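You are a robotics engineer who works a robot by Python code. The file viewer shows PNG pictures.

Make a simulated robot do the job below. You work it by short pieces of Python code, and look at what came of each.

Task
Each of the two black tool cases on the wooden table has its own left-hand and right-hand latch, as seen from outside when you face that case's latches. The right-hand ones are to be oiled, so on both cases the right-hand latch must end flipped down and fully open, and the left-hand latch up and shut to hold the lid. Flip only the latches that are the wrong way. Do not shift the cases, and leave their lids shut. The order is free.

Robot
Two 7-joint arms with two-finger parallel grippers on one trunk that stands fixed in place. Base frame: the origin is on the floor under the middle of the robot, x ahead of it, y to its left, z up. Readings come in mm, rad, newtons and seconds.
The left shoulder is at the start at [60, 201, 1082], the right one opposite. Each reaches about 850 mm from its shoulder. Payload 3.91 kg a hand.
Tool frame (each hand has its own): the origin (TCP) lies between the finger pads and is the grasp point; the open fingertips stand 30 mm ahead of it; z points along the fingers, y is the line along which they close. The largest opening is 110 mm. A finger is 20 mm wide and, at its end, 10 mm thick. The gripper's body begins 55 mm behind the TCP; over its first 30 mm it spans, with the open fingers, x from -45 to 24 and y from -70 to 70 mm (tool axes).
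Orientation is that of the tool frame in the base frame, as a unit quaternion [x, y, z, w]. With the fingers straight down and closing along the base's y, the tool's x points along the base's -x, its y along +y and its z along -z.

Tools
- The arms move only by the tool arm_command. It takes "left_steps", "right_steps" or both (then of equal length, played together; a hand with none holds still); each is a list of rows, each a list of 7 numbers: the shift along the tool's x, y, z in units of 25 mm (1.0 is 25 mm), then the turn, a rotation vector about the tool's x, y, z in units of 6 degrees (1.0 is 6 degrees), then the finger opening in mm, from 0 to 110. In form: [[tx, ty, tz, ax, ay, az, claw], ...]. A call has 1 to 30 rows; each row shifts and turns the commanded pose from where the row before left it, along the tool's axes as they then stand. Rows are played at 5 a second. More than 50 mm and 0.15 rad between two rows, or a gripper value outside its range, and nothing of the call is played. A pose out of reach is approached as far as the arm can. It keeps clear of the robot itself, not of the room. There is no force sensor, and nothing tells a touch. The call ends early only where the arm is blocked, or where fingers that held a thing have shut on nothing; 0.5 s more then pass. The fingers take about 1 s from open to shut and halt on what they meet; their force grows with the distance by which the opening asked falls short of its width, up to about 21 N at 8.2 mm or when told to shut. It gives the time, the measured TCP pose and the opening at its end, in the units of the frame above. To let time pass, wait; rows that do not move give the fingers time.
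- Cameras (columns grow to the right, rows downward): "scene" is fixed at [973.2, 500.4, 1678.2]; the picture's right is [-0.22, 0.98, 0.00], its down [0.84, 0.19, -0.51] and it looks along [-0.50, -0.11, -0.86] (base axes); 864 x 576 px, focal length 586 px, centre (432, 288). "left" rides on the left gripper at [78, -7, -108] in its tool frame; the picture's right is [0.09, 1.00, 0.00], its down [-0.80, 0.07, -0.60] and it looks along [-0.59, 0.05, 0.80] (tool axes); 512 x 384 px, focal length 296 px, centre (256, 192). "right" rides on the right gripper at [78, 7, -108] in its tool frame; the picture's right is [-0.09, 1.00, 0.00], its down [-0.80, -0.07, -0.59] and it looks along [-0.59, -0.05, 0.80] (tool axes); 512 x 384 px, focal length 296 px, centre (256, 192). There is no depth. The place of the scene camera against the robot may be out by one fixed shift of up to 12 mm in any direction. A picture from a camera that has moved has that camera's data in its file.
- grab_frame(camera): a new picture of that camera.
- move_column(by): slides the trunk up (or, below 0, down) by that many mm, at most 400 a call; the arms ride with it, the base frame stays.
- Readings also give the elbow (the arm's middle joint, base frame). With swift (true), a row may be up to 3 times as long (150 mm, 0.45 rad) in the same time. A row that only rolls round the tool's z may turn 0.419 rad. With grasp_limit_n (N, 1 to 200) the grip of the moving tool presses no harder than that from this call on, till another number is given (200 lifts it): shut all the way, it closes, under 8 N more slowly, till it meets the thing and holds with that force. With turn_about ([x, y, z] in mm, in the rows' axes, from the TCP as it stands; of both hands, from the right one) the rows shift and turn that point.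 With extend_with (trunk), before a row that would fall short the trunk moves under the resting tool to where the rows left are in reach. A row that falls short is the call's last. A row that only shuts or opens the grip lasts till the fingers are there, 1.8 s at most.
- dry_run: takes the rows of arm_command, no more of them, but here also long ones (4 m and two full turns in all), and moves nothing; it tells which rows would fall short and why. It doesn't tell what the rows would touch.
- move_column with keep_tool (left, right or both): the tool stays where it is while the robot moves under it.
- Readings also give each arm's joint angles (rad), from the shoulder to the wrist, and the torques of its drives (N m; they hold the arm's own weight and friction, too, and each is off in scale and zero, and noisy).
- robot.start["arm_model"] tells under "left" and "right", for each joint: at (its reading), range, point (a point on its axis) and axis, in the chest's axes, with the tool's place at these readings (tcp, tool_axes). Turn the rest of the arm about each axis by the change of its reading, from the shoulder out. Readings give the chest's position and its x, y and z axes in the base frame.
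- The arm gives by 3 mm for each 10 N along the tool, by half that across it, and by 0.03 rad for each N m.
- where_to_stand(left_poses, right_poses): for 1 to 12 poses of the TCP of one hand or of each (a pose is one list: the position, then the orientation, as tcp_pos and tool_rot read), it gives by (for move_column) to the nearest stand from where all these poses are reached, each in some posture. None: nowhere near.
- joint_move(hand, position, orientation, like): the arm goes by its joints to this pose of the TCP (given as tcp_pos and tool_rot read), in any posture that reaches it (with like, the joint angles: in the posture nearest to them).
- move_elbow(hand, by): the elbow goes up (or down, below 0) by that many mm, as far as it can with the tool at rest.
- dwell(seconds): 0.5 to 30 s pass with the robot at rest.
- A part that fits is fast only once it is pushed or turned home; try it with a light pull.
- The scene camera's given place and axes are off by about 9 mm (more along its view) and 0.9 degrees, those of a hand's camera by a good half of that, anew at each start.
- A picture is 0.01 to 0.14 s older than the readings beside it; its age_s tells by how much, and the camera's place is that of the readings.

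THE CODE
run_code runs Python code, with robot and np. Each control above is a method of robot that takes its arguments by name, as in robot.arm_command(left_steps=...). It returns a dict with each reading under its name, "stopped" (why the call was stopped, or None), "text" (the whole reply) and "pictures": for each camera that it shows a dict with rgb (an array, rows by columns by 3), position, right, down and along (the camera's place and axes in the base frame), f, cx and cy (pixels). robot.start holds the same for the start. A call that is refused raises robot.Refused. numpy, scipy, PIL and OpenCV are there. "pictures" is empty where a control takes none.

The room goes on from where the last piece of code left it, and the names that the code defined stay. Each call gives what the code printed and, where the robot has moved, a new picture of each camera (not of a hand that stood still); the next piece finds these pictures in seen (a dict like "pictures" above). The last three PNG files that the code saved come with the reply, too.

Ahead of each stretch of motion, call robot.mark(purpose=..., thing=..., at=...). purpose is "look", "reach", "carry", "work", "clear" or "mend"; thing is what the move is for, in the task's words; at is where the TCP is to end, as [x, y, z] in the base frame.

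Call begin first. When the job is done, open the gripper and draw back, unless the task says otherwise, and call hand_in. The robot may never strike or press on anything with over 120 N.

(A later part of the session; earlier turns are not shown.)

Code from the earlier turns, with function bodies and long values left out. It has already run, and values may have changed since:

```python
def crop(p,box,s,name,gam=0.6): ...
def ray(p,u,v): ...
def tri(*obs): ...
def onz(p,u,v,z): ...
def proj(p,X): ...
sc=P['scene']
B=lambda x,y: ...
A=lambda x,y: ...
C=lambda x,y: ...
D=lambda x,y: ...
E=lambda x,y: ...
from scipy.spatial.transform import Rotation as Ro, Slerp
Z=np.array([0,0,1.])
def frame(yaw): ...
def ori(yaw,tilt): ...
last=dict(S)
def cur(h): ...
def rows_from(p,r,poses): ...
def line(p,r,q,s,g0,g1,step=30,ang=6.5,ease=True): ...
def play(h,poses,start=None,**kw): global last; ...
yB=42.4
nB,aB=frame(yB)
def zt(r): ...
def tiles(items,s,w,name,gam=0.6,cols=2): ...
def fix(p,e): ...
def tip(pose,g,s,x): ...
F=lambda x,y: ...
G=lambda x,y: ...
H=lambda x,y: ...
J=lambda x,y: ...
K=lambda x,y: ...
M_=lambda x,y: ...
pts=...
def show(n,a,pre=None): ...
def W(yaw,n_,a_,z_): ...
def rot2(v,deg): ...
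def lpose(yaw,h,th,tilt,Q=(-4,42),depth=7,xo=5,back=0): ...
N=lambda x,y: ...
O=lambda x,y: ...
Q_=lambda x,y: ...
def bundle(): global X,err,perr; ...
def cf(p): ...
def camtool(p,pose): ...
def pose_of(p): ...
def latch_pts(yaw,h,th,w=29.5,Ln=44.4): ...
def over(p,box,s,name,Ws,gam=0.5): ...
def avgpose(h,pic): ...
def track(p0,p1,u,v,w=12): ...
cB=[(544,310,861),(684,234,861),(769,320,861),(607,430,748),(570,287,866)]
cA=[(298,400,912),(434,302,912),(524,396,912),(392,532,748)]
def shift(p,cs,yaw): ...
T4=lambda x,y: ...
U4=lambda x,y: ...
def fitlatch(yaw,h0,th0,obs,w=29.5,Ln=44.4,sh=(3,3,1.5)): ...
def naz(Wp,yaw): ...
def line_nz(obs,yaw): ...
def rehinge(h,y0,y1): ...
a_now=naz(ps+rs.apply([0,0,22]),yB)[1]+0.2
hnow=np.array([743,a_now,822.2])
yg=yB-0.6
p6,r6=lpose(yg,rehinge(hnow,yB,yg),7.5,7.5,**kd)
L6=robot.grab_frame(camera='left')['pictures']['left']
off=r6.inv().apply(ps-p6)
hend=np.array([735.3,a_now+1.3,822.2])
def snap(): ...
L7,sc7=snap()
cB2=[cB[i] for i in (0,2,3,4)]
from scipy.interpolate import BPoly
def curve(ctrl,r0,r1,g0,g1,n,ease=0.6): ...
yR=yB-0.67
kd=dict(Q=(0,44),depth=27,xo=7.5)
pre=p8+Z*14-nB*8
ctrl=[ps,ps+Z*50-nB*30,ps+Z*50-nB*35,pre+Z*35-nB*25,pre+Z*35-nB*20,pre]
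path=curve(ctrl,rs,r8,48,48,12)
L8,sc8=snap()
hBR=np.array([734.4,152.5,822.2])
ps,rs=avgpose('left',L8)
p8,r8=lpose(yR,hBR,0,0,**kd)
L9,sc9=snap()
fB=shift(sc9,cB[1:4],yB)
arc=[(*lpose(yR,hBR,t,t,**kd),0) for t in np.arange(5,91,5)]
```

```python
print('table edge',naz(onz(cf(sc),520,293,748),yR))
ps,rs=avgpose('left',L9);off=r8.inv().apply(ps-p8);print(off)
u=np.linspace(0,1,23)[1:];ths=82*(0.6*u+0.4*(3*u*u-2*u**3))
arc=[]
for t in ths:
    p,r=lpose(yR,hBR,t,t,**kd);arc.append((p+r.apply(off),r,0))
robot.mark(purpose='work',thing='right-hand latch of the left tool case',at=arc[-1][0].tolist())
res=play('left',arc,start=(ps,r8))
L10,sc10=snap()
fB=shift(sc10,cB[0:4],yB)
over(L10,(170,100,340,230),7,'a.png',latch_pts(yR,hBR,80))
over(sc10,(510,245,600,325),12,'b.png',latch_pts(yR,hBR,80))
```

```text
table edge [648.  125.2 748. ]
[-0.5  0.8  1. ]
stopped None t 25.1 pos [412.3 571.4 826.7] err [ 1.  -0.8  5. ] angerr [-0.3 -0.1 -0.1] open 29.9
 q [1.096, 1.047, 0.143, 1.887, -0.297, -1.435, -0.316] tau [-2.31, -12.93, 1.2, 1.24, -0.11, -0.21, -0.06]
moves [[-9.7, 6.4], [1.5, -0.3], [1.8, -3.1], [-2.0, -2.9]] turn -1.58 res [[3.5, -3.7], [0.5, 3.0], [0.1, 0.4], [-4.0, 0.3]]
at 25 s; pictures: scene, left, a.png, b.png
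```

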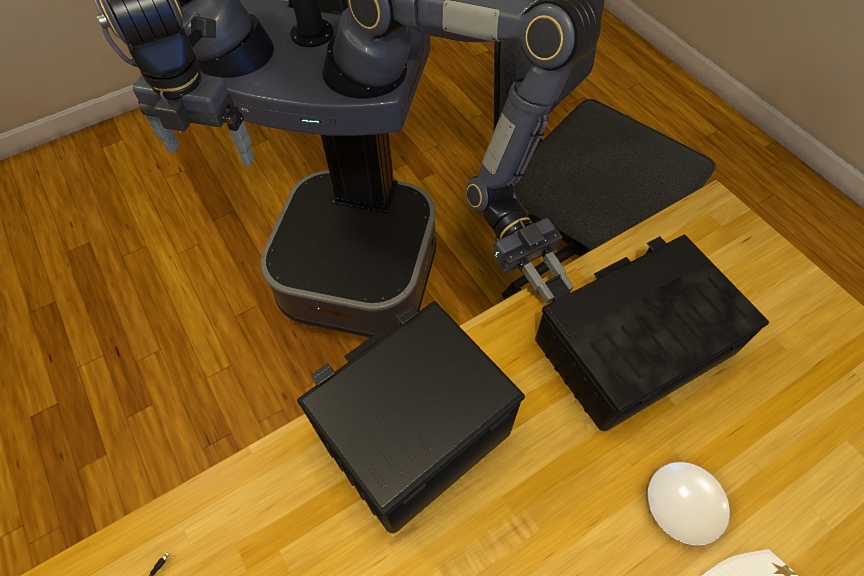

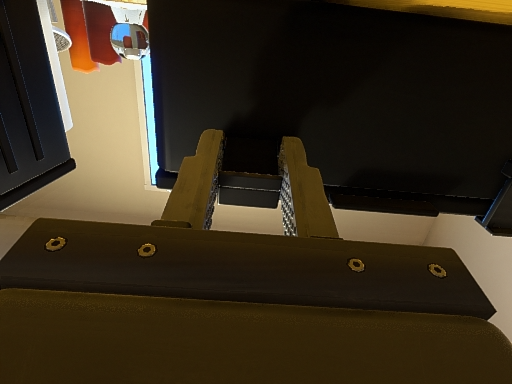

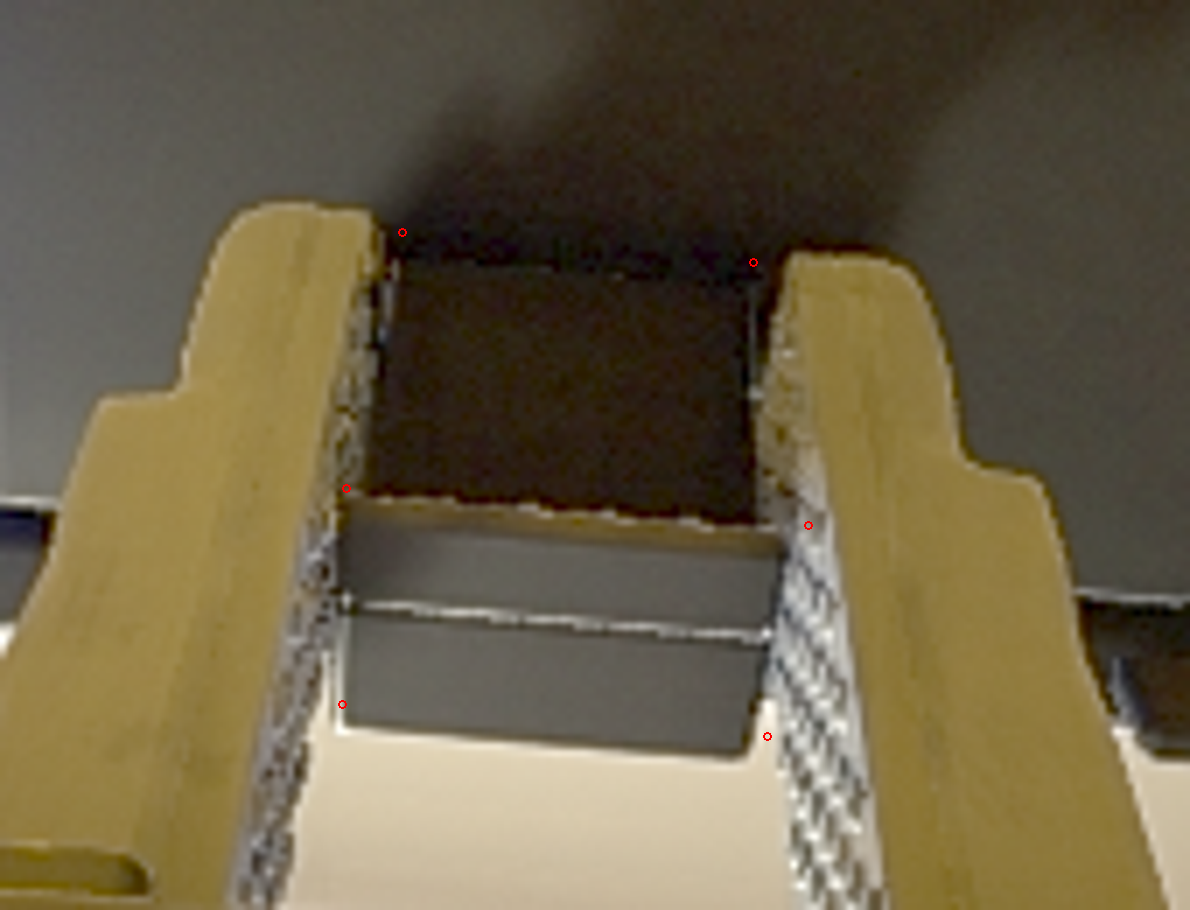

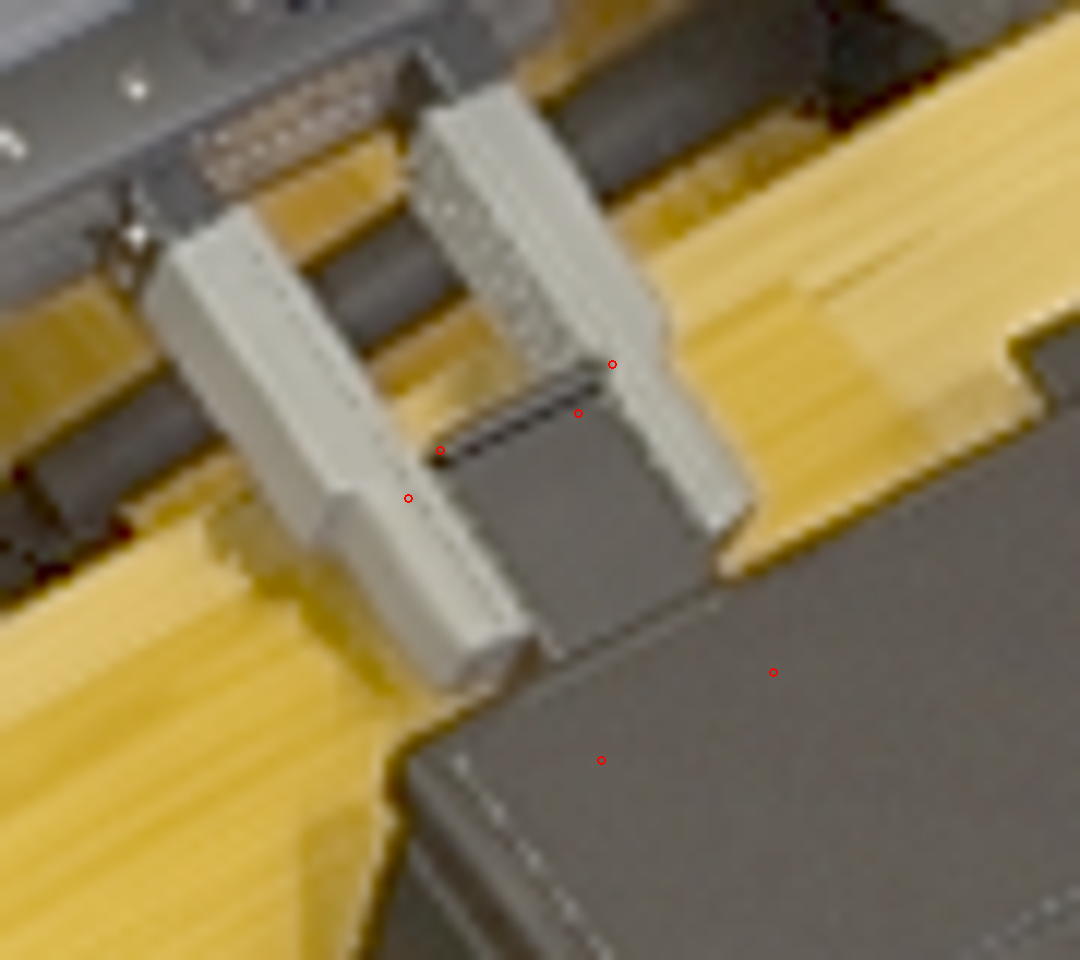

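```python
print(pose_of(L10)[0],cur('left')[0],arc[-1][0],last['chest position'])
T9=lambda x,y:(L9,170+x/7,100+y/7)
T10=lambda x,y:(L10,170+x/7,100+y/7)
U10=lambda x,y:(sc10,510+x/12,245+y/12)
fitlatch(yR,hBR,0,[(0,T9(340,528)),(1,T9(338,740)),(2,T9(395,275)),(3,T9(780,562)),(4,T9(750,774)),(5,T9(738,302))],w=28.7)
fitlatch(yR,hBR,80,[(0,T10(342,520)),(1,T10(338,730)),(2,T10(398,258)),(3,T10(782,555)),(4,T10(748,760)),(5,T10(748,285)),(1,U10(432,455)),(4,U10(600,365))],w=28.7,sh=(3,3,3))
fB=shift(sc10,cB[1:4],yB)
tiles([(sc,525,290),(sc,660,220),(sc,735,295),(sc,580,395),(sc9,525,290),(sc9,660,220),(sc9,735,295),(sc9,580,395),(sc10,525,290),(sc10,660,220),(sc10,735,295),(sc10,580,395)],5,64,'c.png',cols=4)
crop(L10,(0,0,512,260),3,'a.png',0.45)
```

```text
[412.6 571.3 825.8] [412.3 571.4 826.7] [411.3 572.2 821.7] [1.3, 1.0, 1082.4]
[734.9 153.3 822.   -0.7] [-0.  -0.2 -0.5  0.1  0.6 -0.3  0.7  0.3 -0.6 -0.1 -0.1  0.3  0.2  0.3
 -0.1]
[734.3 151.8 824.2  79.9] [-0.1 -0.2 -0.2  0.1  0.  -0.4  0.8 -0.1  0.1  0.2 -1.4 -0.   0.7 -1.
  0.7 -0.5 -0.  -0.2  0.7]
moves [[1.5, -0.3], [1.8, -3.1], [-2.0, -2.9]] turn -0.74 res [[0.2, -0.1], [-0.2, 0.2], [-0.1, -0.1]]
at 25 s; pictures: c.png, a.png
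```

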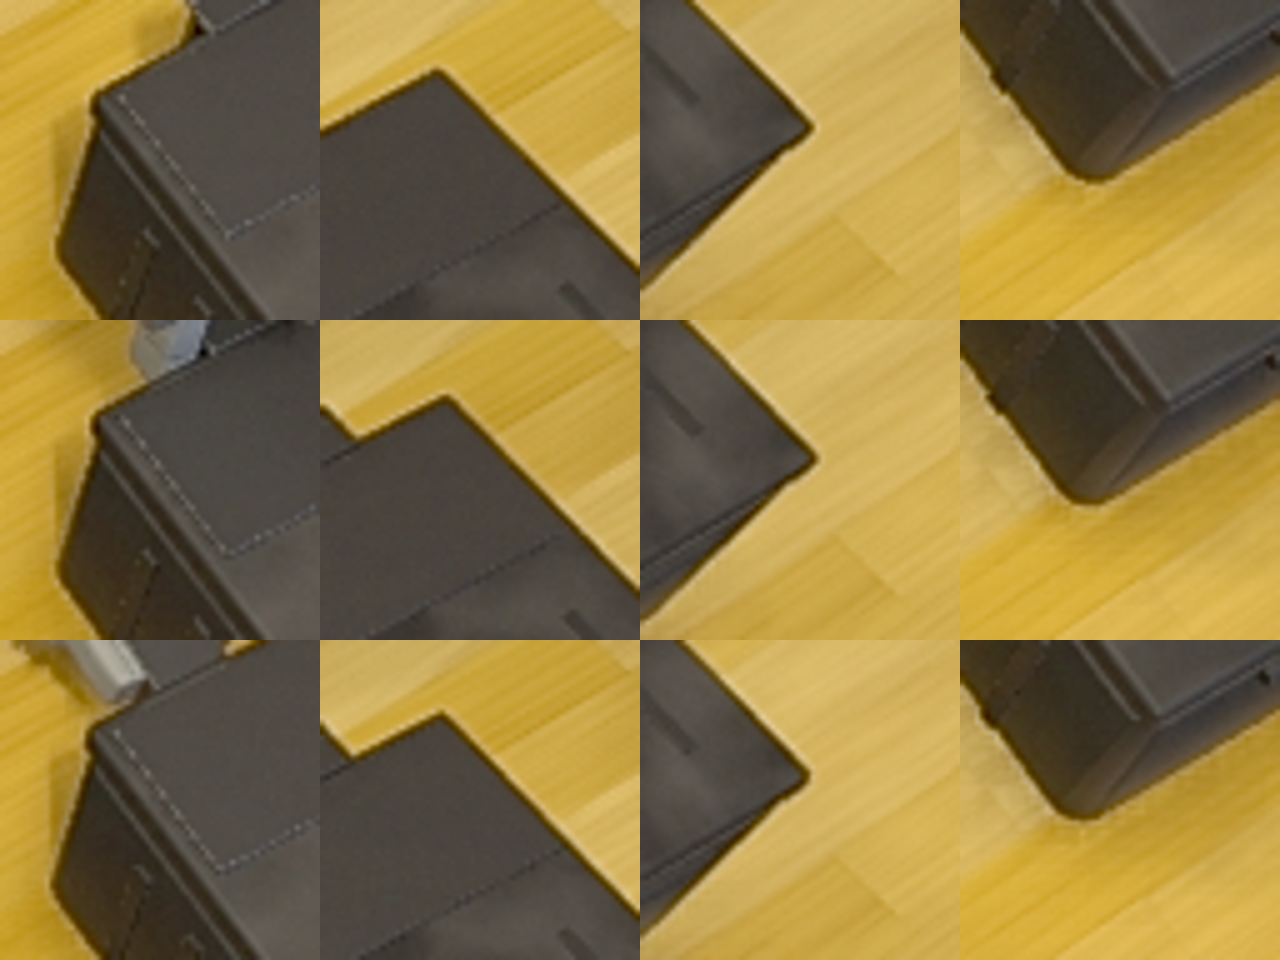

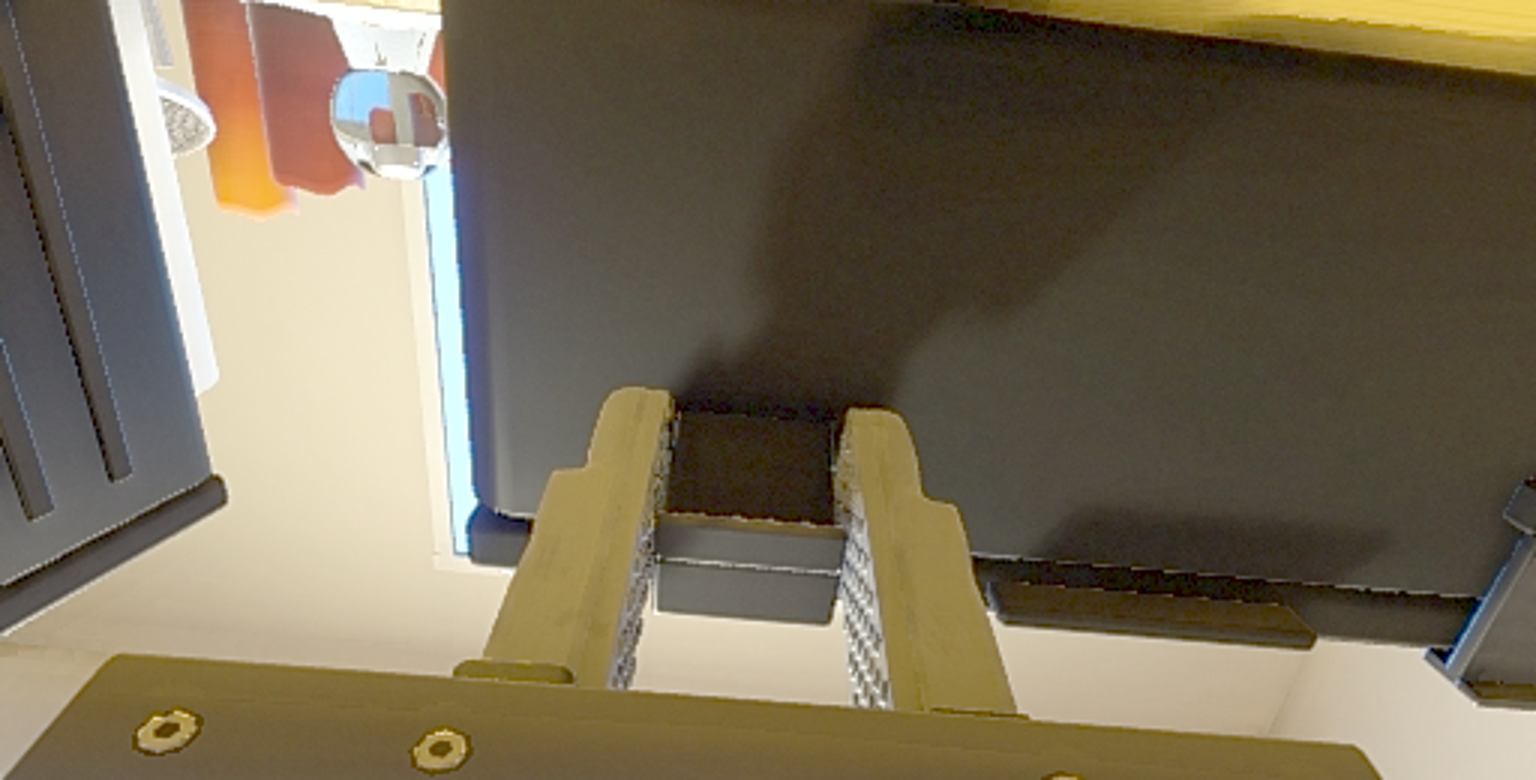

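```python
ps,rs=avgpose('left',L10)
def about(ps,rs,hW,yaw,deg):
    n,a=frame(yaw);Rr=Ro.from_rotvec(-a*np.radians(deg));return hW+Rr.apply(ps-hW),Rr*rs
hW=W(yR,734.3,151.8,824.2)
path=[(*about(ps,rs,hW,yR,d),0) for d in (0.3,1,2.5,4,5)]
print(naz(path[-1][0],yR),naz(ps,yR))
robot.mark(purpose='work',thing='right-hand latch of the left tool case',at=path[-1][0].tolist())
res=play('left',path,start=(ps,rs),grasp_limit_n=5)
L11,sc11=snap()
fB=shift(sc11,cB[1:4],yB)
over(L11,(170,100,340,230),7,'a.png',latch_pts(yR,[734.3,151.8,824.2],80,w=28.7))
over(sc11,(510,245,600,325),12,'b.png',latch_pts(yR,hBR,80))
```

```text
[688.1 151.8 822.2] [688.1 151.8 826.3]
stopped None t 26.4 pos [412.8 572.3 820.5] err [ 0.4  1.  -1.7] angerr [ 0.2 -0.7 -0.3] open 30.2
 q [1.105, 1.122, 0.134, 1.833, -0.353, -1.543, -0.305] tau [-1.29, -14.17, 0.79, 1.05, 0.25, -0.68, -0.12]
moves [[1.4, -0.6], [1.8, -3.2], [-1.9, -2.9]] turn -0.7 res [[0.2, -0.1], [-0.2, 0.2], [-0.0, -0.1]]
at 26 s; pictures: scene, left, a.png, b.png
```

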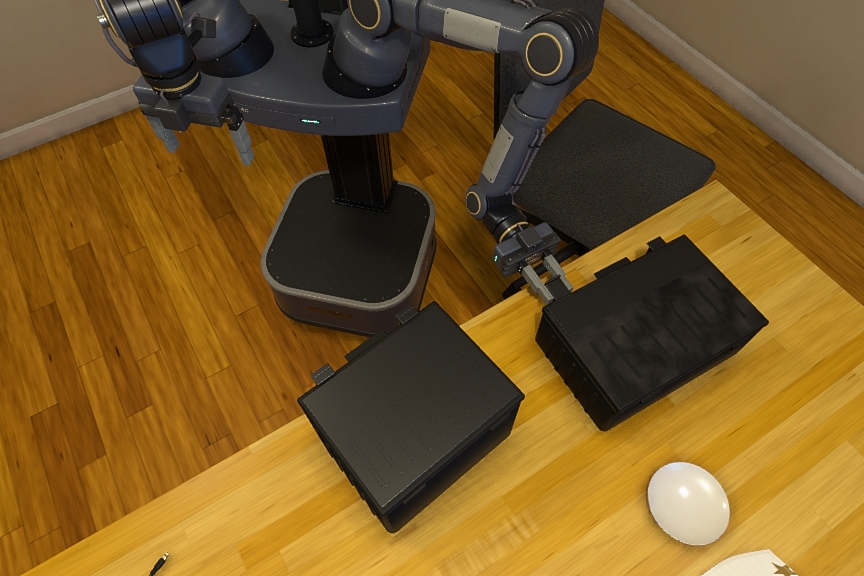

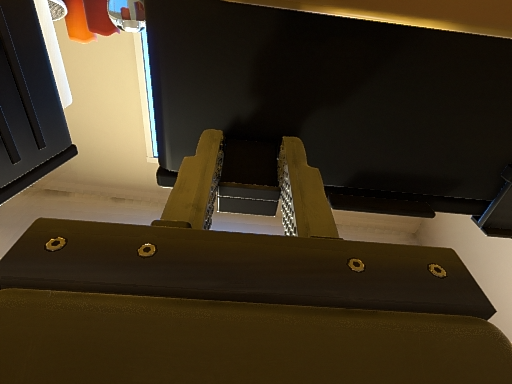

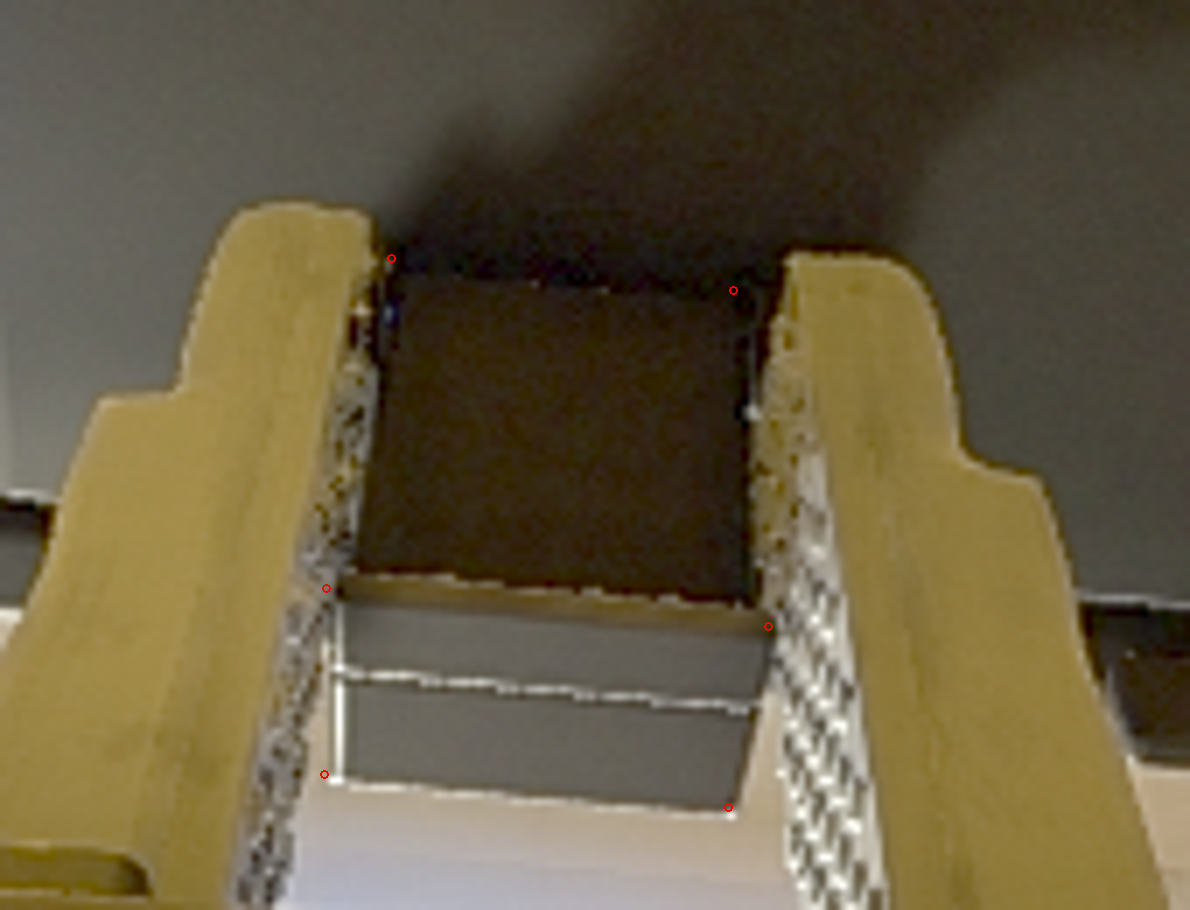

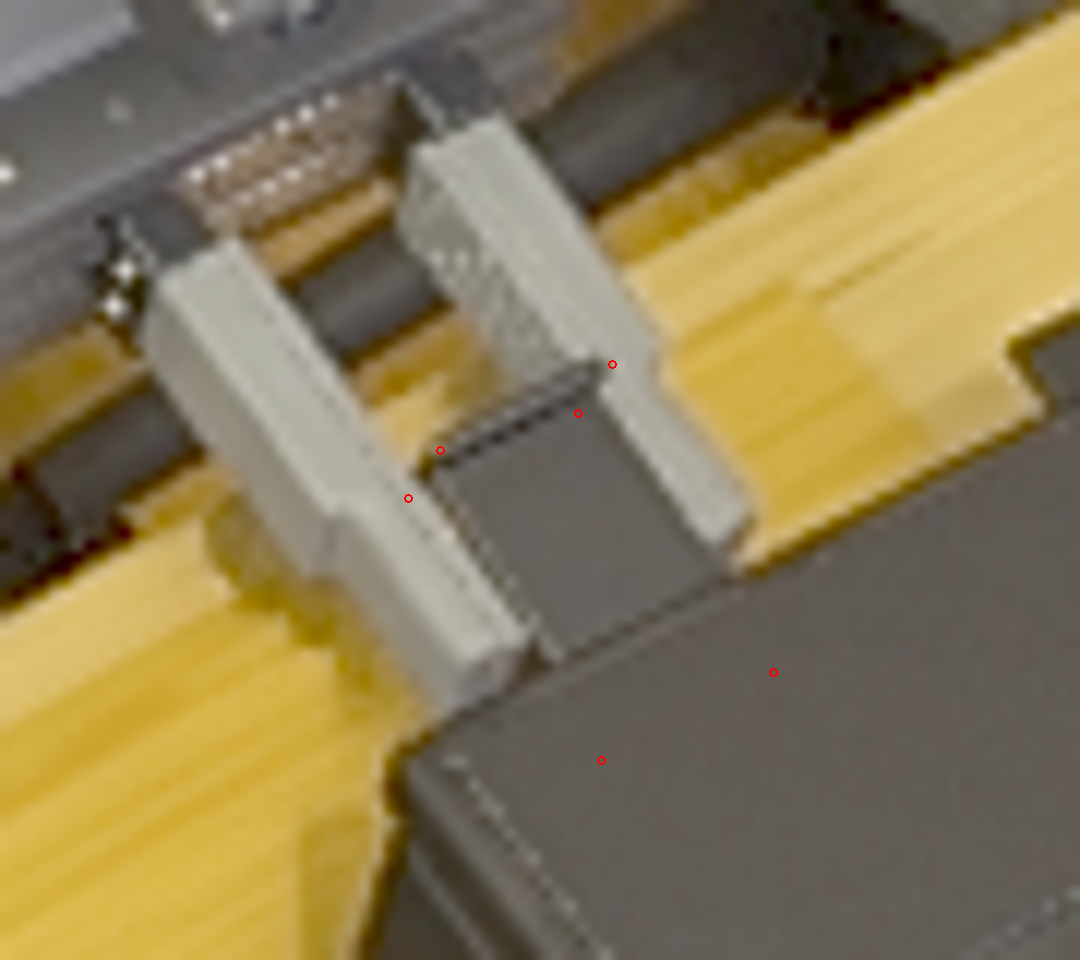

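```python
c0=onz(cf(sc),*A(100,722)[1:],915.5);c1=onz(cf(sc),*A(888,158)[1:],915.5);d=c1-c0
yA=np.degrees(np.arctan2(-d[0],d[1]));print(yA);nA,aA=frame(yA)
for q in (A(158,568),A(255,503),A(200,630),A(298,556),A(665,213),A(755,152),A(893,130),A(75,720)):print(naz(onz(cf(sc),*q[1:],918.7),yA))
ps,rs=avgpose('left',L11);print(naz(ps,yA))
tA=np.mean([naz(onz(cf(sc),*q[1:],918.7),yA) for q in (A(158,568),A(255,503),A(200,630),A(298,556))],0)
hAR=tA-[0,0,44.4];print(hAR)
pv=W(yA,hAR[0]-75,hAR[1]+60,985);rv=ori(yA,30)
zc=zt(rs)
ctrl=[ps,ps-zc*70+Z*5,ps-zc*110+Z*70,pv+aA*170-nA*15,pv]
pathA=curve(ctrl,rs,rv,48,48,18)
for p,r,g in pathA:print(naz(p+r.apply([0,0,30]),yR),naz(p+r.apply([0,0,30]),yA))
for t0 in (0,5,10):
    seq=pathA[3::4]+[pathA[-1]]+[(*lpose(yA,hAR,t,t+t0,**kd),30) for t in (0,10,20,30,40,50,60,70,80,85)]
    print(t0,len(seq),robot.dry_run(left_steps=rows_from(ps,rs,seq))['text'])
```

```text
52.168649514152136
[ 630.4 -398.4  918.7]
[ 631.1 -371.4  918.7]
[ 649.7 -399.3  918.7]
[ 648.8 -371.1  918.7]
[ 630.8 -248.6  918.7]
[ 631.3 -220.5  918.7]
[ 648.4 -189.7  918.7]
[ 649.8 -433.8  918.7]
[705.4  25.  820.8]
[ 640.  -385.1  874.3]
[706.3 152.4 821. ] [722.2  21.9 821. ]
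[689.5 151.5 825.5] [705.6  24.1 825.5]
[671.  147.4 834.8] [686.5  23.4 834.8]
[653.6 137.1 848.4] [667.6  16.4 848.4]
[639.6 120.1 864.2] [650.8   2.3 864.2]
[629.2  97.7 880.1] [636.5 -17.9 880.1]
[621.7  71.4 895.1] [624.3 -42.4 895.1]
[616.6  42.4 908.7] [614.1 -70.  908.7]
[613.4  11.7 920.8] [605.4 -99.6 920.8]
[611.8 -19.8 931.2] [ 598.1 -130.4  931.2]
[611.6 -51.4 939.8] [ 592.2 -161.4  939.8]
[612.5 -82.3 946.8] [ 587.5 -191.9  946.8]
[ 614.4 -111.8  952. ] [ 584.  -221.2  952. ]
[ 617.1 -139.1  955.7] [ 581.6 -248.6  955.7]
[ 620.2 -163.7  957.9] [ 580.3 -273.4  957.9]
[ 623.5 -184.9  959. ] [ 579.7 -294.8  959. ]
[ 626.7 -202.   959.3] [ 579.7 -312.2  959.3]
[ 629.3 -214.6  959. ] [ 580.  -325.1  959. ]
0 15 every row is in reach
5 15 every row is in reach
10 15 every row is in reach
at 26 s; pictures: scene
```

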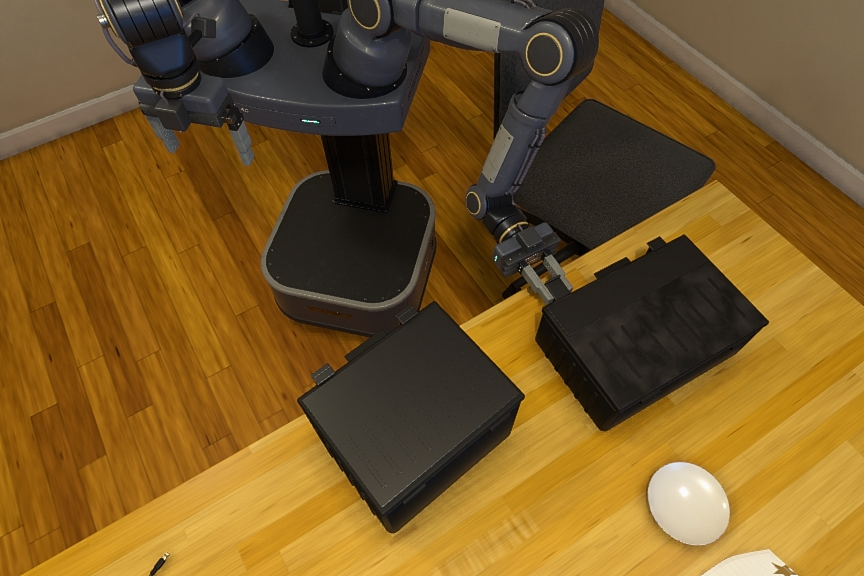

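```python
robot.mark(purpose='clear',thing='right-hand latch of the left tool case',at=ps.tolist())
res=play('left',[(ps,rs,48)],start=(ps,rs))
robot.mark(purpose='reach',thing='right-hand latch of the right tool case',at=lpose(yA,hAR,0,3,**kd)[0].tolist())
res=play('left',pathA,start=(ps,rs))
L12,sc12=snap()
fB=shift(sc12,cB[1:4],yB)
over(L12,(130,60,450,230),4,'a.png',latch_pts(yA,hAR,0,w=28))
crop(sc12,(525,215,705,345),6,'b.png')
```

```text
stopped None t 27.8 pos [411.7 572.4 819. ] err [-1.2 -0.  -1.8] angerr [-0.1  0.4  0.2] open 48.0
 q [1.103, 1.122, 0.133, 1.831, -0.349, -1.534, -0.307] tau [-2.26, -15.37, 1.77, 0.72, -0.28, -1.04, -0.09]
stopped None t 31.8 pos [605.4 244.7 980.5] err [ 2.1 -2.2 -4.5] angerr [-0.3  0.4  0.3] open 48.0
 q [0.312, 0.885, 0.733, 1.44, 1.66, -1.316, -1.408] tau [-5.35, -16.44, 4.06, -2.55, -0.52, 0.01, -0.09]
moves [[1.3, -0.2], [1.8, -3.2], [-2.0, -2.9]] turn -0.75 res [[0.3, -0.2], [-0.2, 0.3], [-0.1, -0.1]]
at 32 s; pictures: scene, left, a.png, b.png
```

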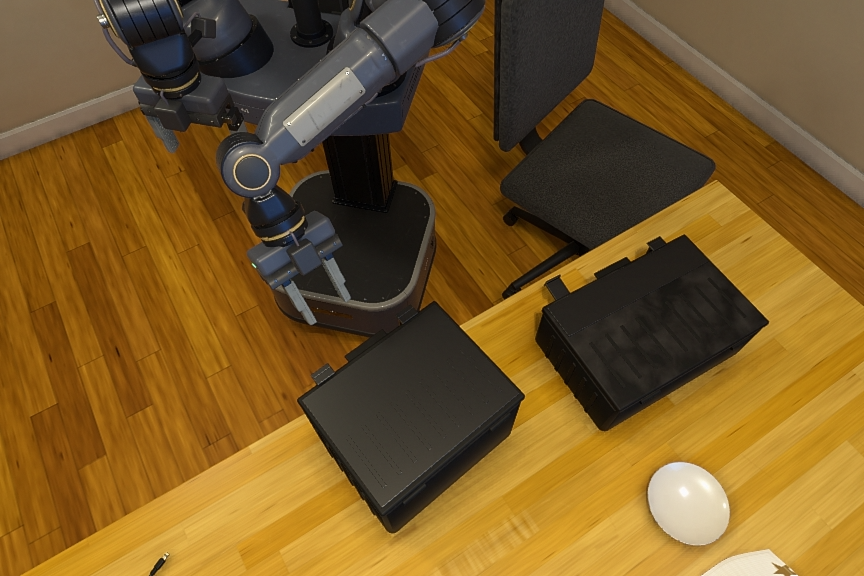

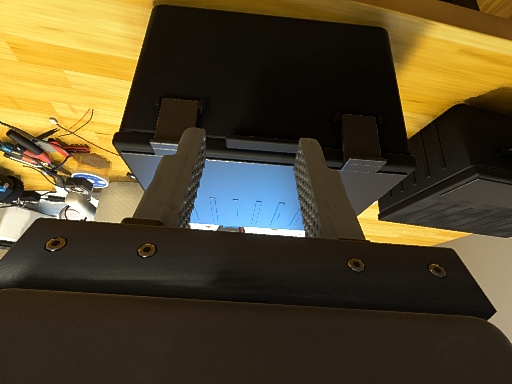

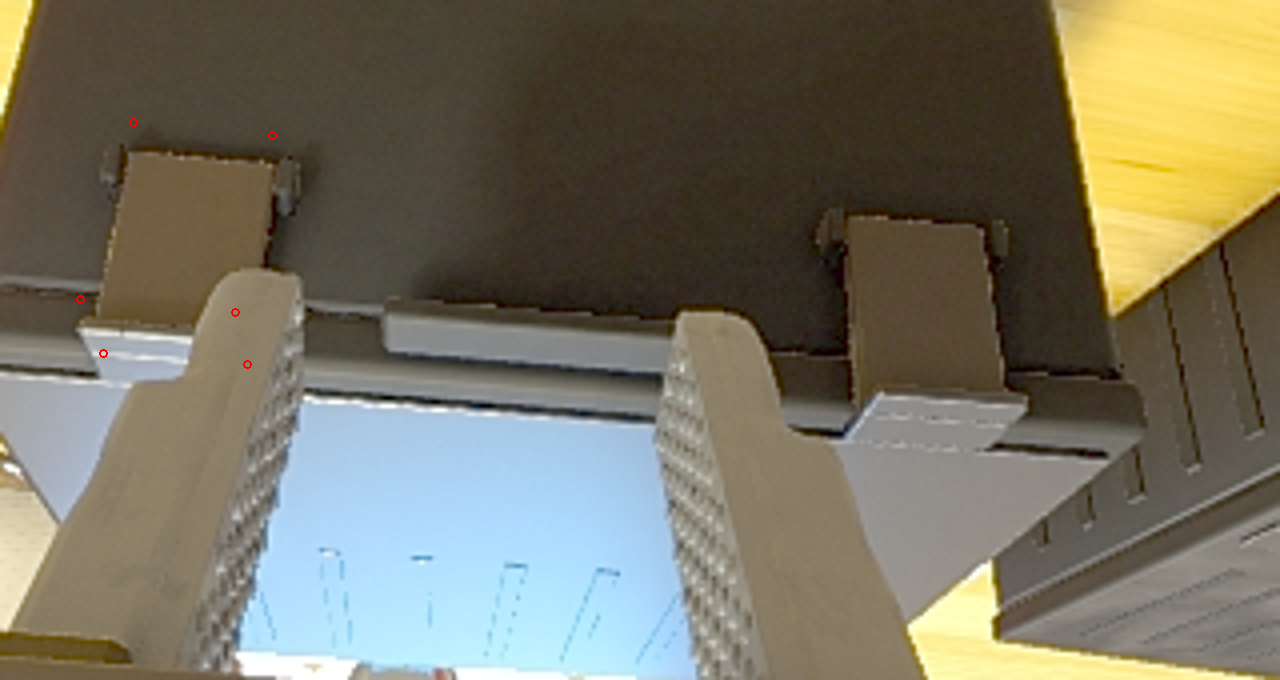

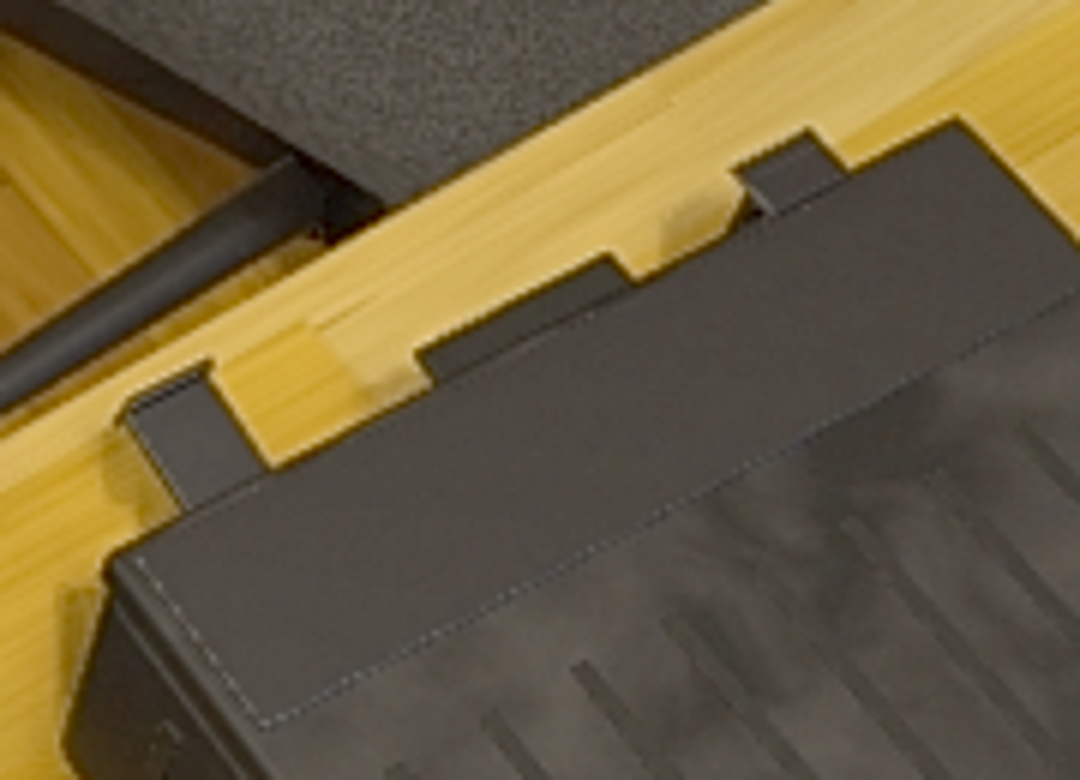

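```python
V=lambda x,y:(L12,130+x/4,60+y/4)
pts['Aplate'].append(V(1110,459));pts['Alatch'].append(V(1025,402));pts['Alatch2'].append(V(990,450))
pts['ALtab_r']=[A(665,213),V(880,393)];pts['ALhook_r']=[A(707,265),V(850,441)]
pts['ARtab_r']=[A(158,568),V(80,329)];pts['ARhook_r']=[A(200,630),V(103,380)]
pts['Ah1']=[A(360,460),V(385,313)]
pts['ALfoot_l']=[D(305,490),V(982,226)]
bundle();show(nA,aA,'A')
```

```text
[[2.88, -8.92, -10.24, 0.16, -0.93, -0.11], [2.56, 1.95, 0.11, -0.16, -0.03, -0.79]] 0.5731821422371345 [[-0.42, 0.98, -1.21, -0.2, -0.01, -0.05], [0.61, -0.1, 0.52, 0.05, 0.06, 0.02], [-0.44, 0.11, -0.11, -0.03, -0.09, 0.01], [0.18, -0.93, -0.09, 0.12, 0.0, -0.04]]
known [[0.4, -0.7], [0.1, 0.6], [0.2, -0.7], [-0.3, 1.4], [0.3, -0.2], [0.2, 0.7], [-0.3, 0.0], [-0.8, -0.2], [0.3, -0.1], [-0.5, 0.1], [-0.4, -0.4], [-0.8, -0.1], [-0.2, -0.2], [0.3, -0.9], [-0.1, 0.2], [-1.3, 0.0], [0.4, 0.2], [-0.1, -0.4], [-0.1, -0.0], [0.8, 0.1], [0.2, 0.1], [0.8, 0.2]]
Aplate [554.  399.2 918.8] nAz [ 655.1 -192.7  918.8] [1.9, 0.4, 0.3]
Alatch [563.3 364.1 920.7] nAz [ 633.1 -221.6  920.7] [0.6, 0.3, 0.3]
Alatch2 [573.5 378.4 921.9] nAz [ 650.6 -220.9  921.9] [0.4, 0.3, 0.2]
ALtab_r [585.7 346.5 921.7] nAz [ 632.9 -250.   921.7] [0.6, 0.2]
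ALhook_r [596.5 360.8 922.4] nAz [ 650.8 -249.8  922.4] [0.1, 0.1]
ARtab_r [702.8 255.1 922.8] nAz [ 632.5 -398.6  922.8] [0.1, 0.1]
ARhook_r [714.9 269.9 922.1] nAz [ 651.6 -399.1  922.1] [0.2, 0.1]
Ah1 [661.5 290.3 912. ] nAz [ 635.  -344.4  912. ] [0.0, 0.0]
ALfoot_l [567.3 367.6 875.4] nAz [ 638.3 -222.6  875.4] [0.1, 0.0]
at 32 s; pictures: none, as the robot has not moved
```

```python
hAR=np.array([642,-384.8,878.6]);ka=dict(Q=(0,43.5),depth=27,xo=8);t0=2
ps,rs=avgpose('left',L12)
pg,rg=lpose(yA,hAR,0,t0,**ka);pre=pg+Z*16-nA*10
path=curve([ps,(ps+pre)/2-aA*20+Z*12,pre+Z*25-nA*15,pre],rs,rg,48,48,9)
seq=path+[(*lpose(yA,hAR,t,t+t0,**ka),30) for t in (0,10,20,30,40,50,60,70,80,86)]
d=robot.dry_run(left_steps=rows_from(ps,rs,seq))['text'];print(d)
robot.mark(purpose='reach',thing='right-hand latch of the right tool case',at=pg.tolist())
if d.startswith('every'):
    res=play('left',path,start=(ps,rs))
    L13,sc13=snap()
    over(L13,(170,100,340,230),7,'a.png',latch_pts(yA,hAR,0,w=28,Ln=43.8))
    over(sc13,(280,330,370,420),11,'b.png',latch_pts(yA,hAR,0,w=28,Ln=43.8)+[tip(cur('left'),48,s,x) for s in (-1,1) for x in (-10,10)])
```

```text
every row is in reach
stopped None t 34.0 pos [685.8 256.3 940.1] err [-0.8 -0.5 -0.7] angerr [-0.2  0.  -0.3] open 48.0
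 q [0.244, 1.26, 0.848, 0.574, 1.963, -1.534, -2.03] tau [-6.81, -20.11, 2.29, -1.21, 0.04, 0.06, -0.07]
at 34 s; pictures: scene, left, a.png, b.png
```

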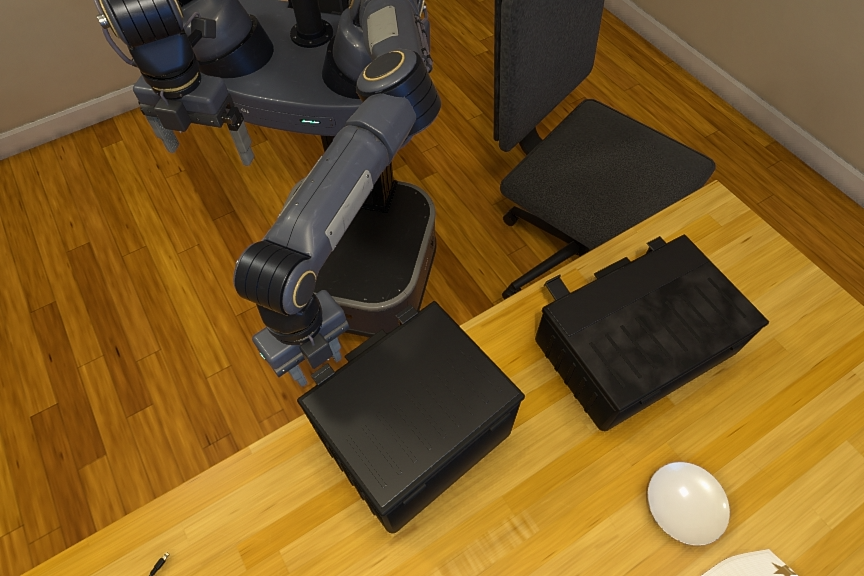

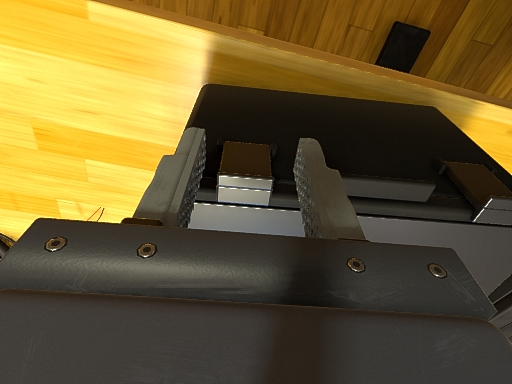

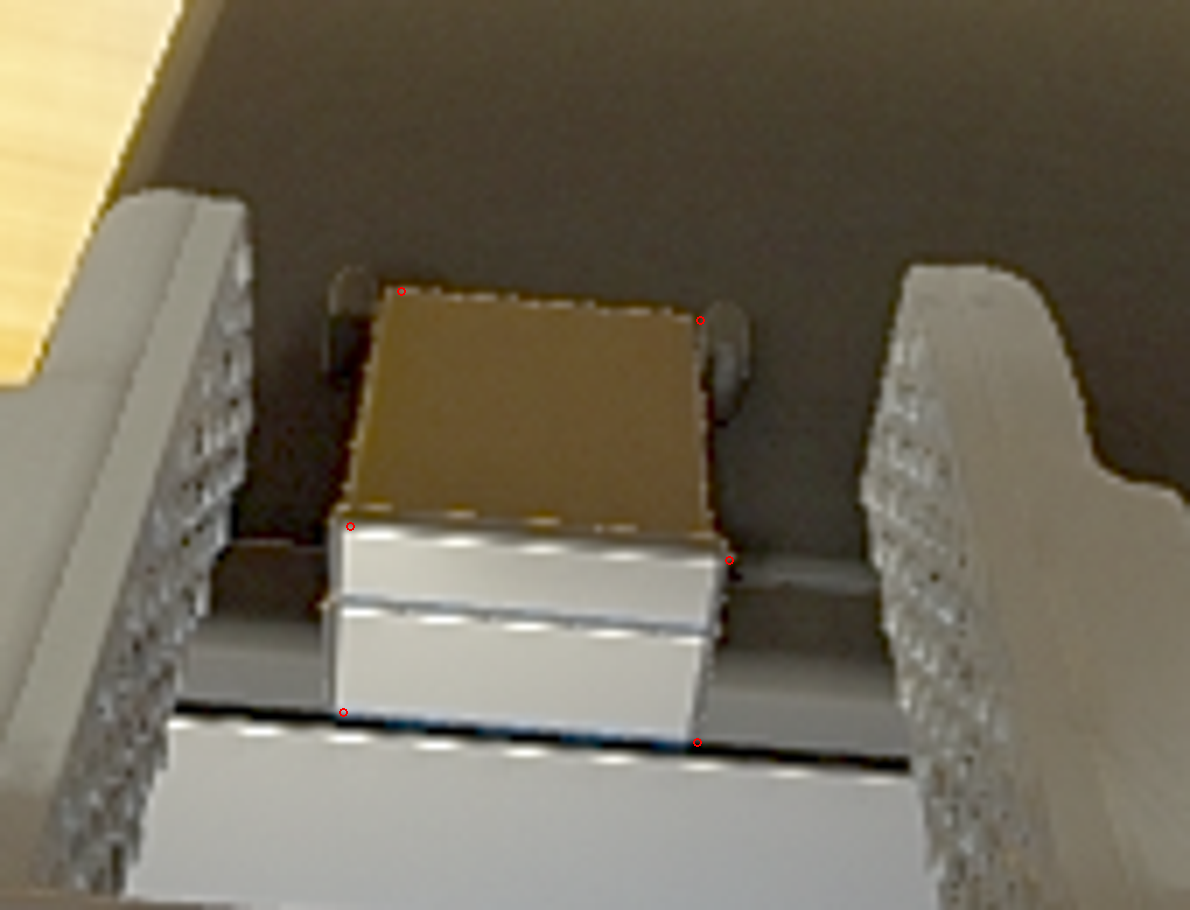

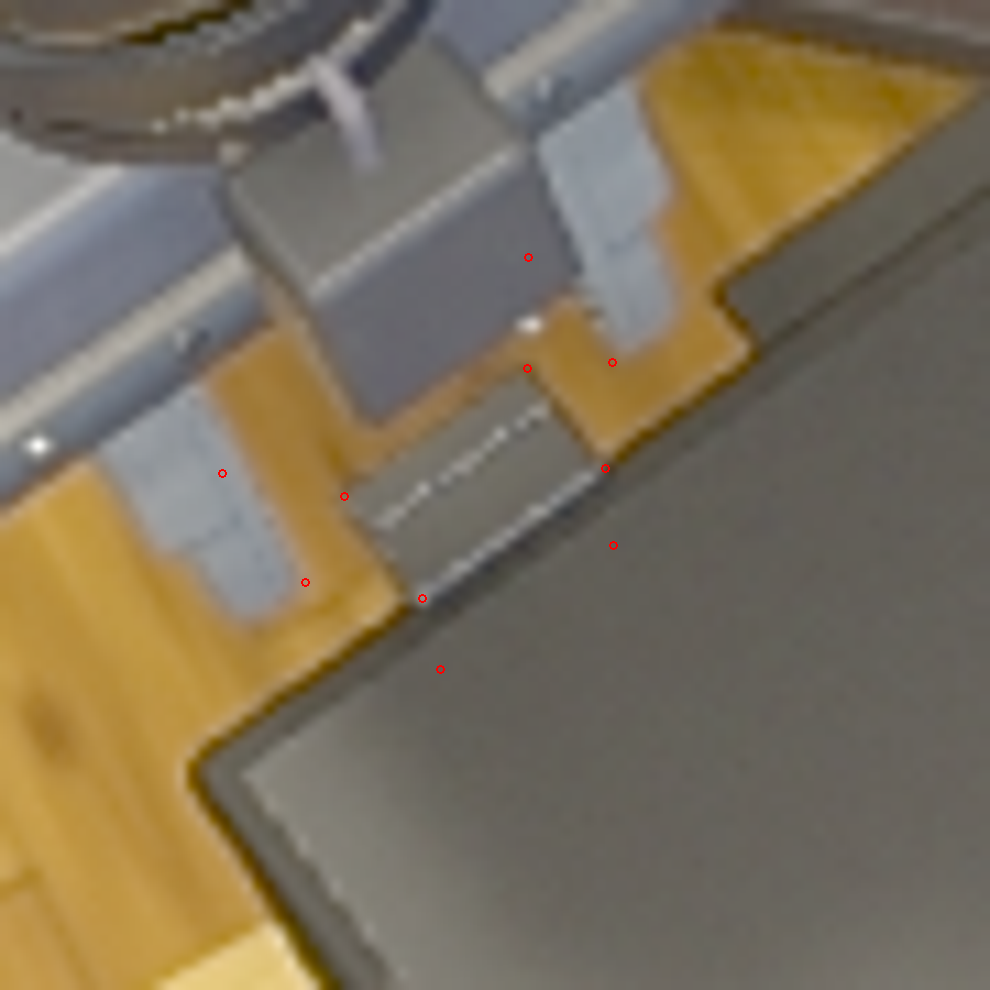

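```python
ps,rs=avgpose('left',L13)
hAR[1]=naz(ps+rs.apply([0,0,20]),yA)[1]-2.0;print(hAR)
pg,rg=lpose(yA,hAR,0,t0,**ka)
res=play('left',line(ps,rs,pg,rg,48,40,step=7)+[(pg,rg,0)],start=(ps,rs),grasp_limit_n=20)
L14,sc14=snap()
fA=shift(sc14,cA[1:4],yA)
over(L14,(170,100,340,230),7,'a.png',latch_pts(yA,hAR,0,w=28,Ln=43.8))
ps,rs=avgpose('left',L14);off=rg.inv().apply(ps-pg);print(off)
u=np.linspace(0,1,23)[1:];ths=81*(0.6*u+0.4*(3*u*u-2*u**3))
arc=[]
for t in list(ths)+[86]:
    p,r=lpose(yA,hAR,t,t+t0,**ka);arc.append((p+r.apply(off),r,0))
print(robot.dry_run(left_steps=rows_from(ps,rg,arc))['text'])
print('table edge',naz(onz(cf(sc),250,452,750),yA),naz(onz(cf(L13),250,35,750),yA))
```

```text
[ 642.  -386.1  878.6]
stopped None t 36.1 pos [693.  262.3 925.9] err [-0.8 -1.5  1.1] angerr [ 0.2 -0.2  0.2] open 30.0
 q [0.234, 1.302, 0.843, 0.497, 1.953, -1.524, -2.086] tau [-5.84, -19.84, 2.06, -1.13, 0.05, -0.32, -0.13]
moves [[-0.1, -0.2], [-0.3, -0.1], [0.2, -0.2]] turn 0.06 res [[-0.1, -0.1], [0.1, 0.0], [-0.1, 0.1]]
[ 0.1 -0.2 -1.5]
every row is in reach
table edge [ 601.5 -534.6  750. ] [ 600.3 -390.9  750. ]
at 36 s; pictures: scene, left, a.png
```

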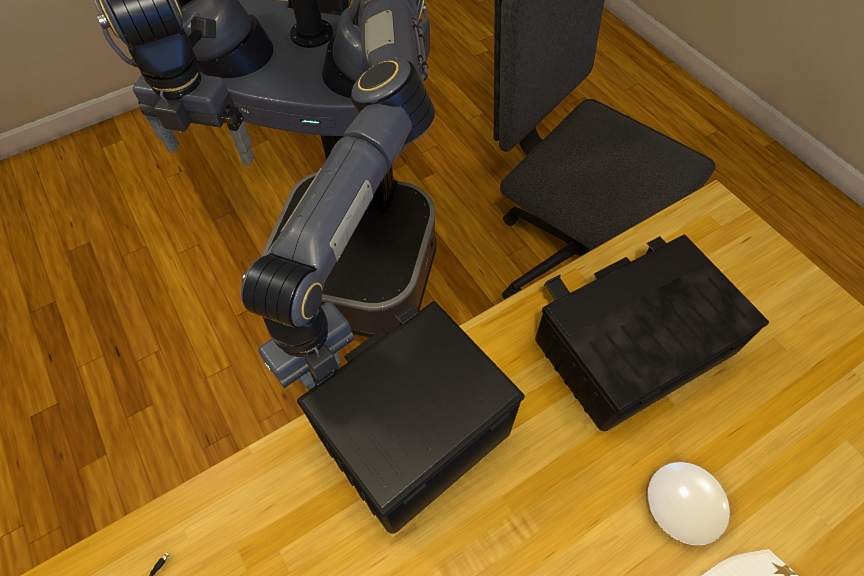

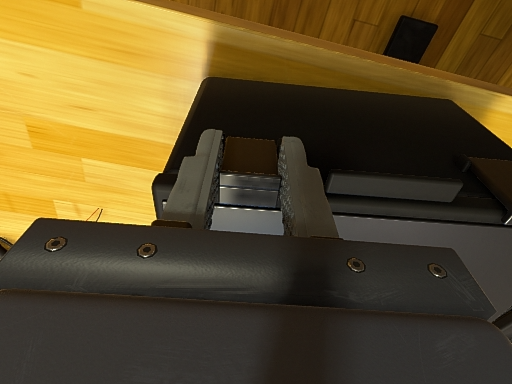

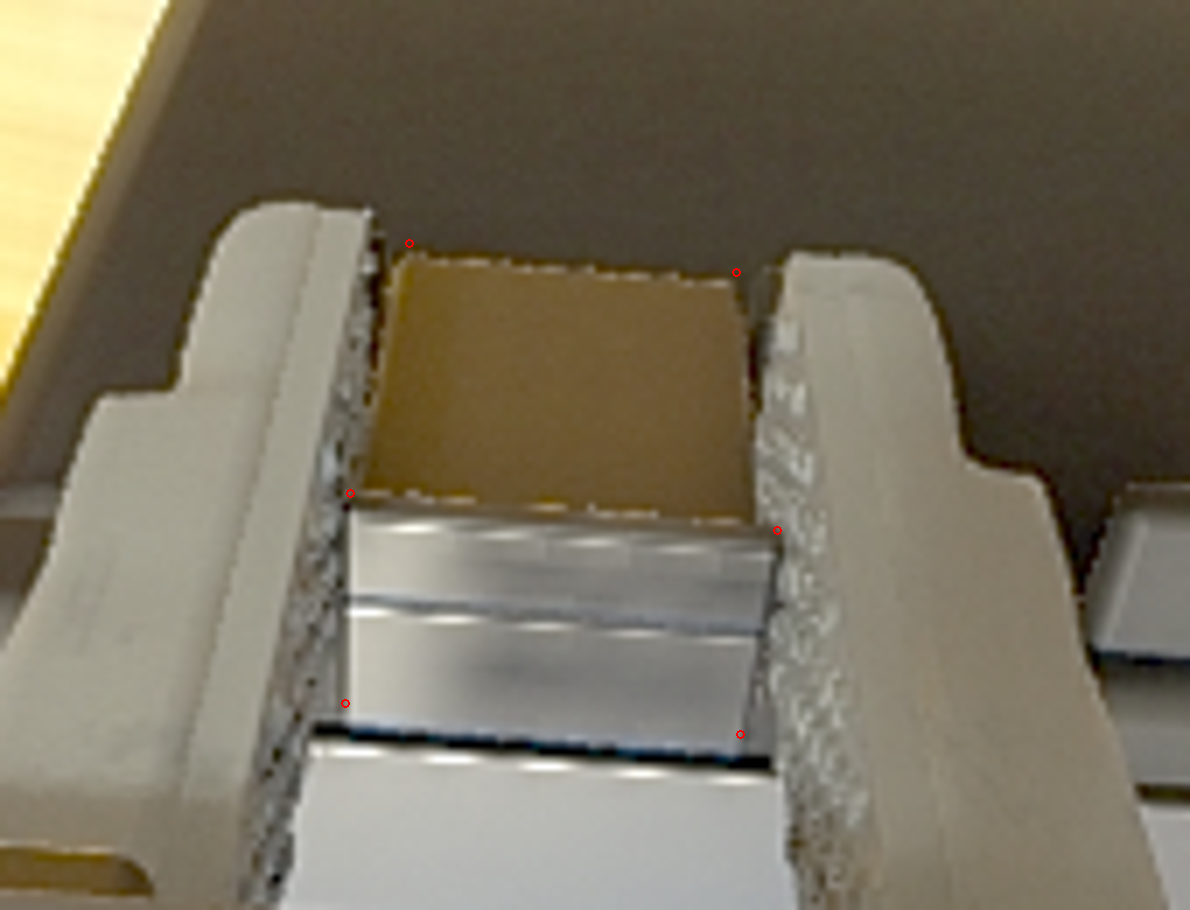

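```python
def arcA(ts):
    out=[]
    for t in ts:
        p,r=lpose(yA,hAR,t,t+t0,**ka);out.append((p+r.apply(off),r,0))
    return out
u=np.linspace(0,1,18)[1:]
robot.mark(purpose='work',thing='right-hand latch of the right tool case',at=arcA([85])[0][0].tolist())
res=play('left',arcA(62*(0.6*u+0.4*(3*u*u-2*u**3))),start=(ps,rg))
L15,sc15=snap()
fA=shift(sc15,cA[1:4],yA)
over(L15,(170,100,340,230),7,'a.png',latch_pts(yA,hAR,62,w=28,Ln=43.8))
over(sc15,(265,330,355,420),11,'b.png',latch_pts(yA,hAR,62,w=28,Ln=43.8))
```

```text
stopped None t 39.7 pos [670.4 234.9 893.3] err [-0.3  1.1 -0.4] angerr [-0.1 -0.7 -0.3] open 30.0
 q [0.054, 1.237, 0.335, 1.306, 1.059, -1.368, -0.904] tau [-6.01, -14.78, 2.14, -1.44, -0.05, 0.24, -0.03]
moves [[-0.2, 0.4], [-0.1, 0.2], [-0.3, 0.2]] turn -0.04 res [[0.1, -0.0], [-0.1, 0.0], [-0.0, 0.0]]
at 40 s; pictures: scene, left, a.png, b.png
```

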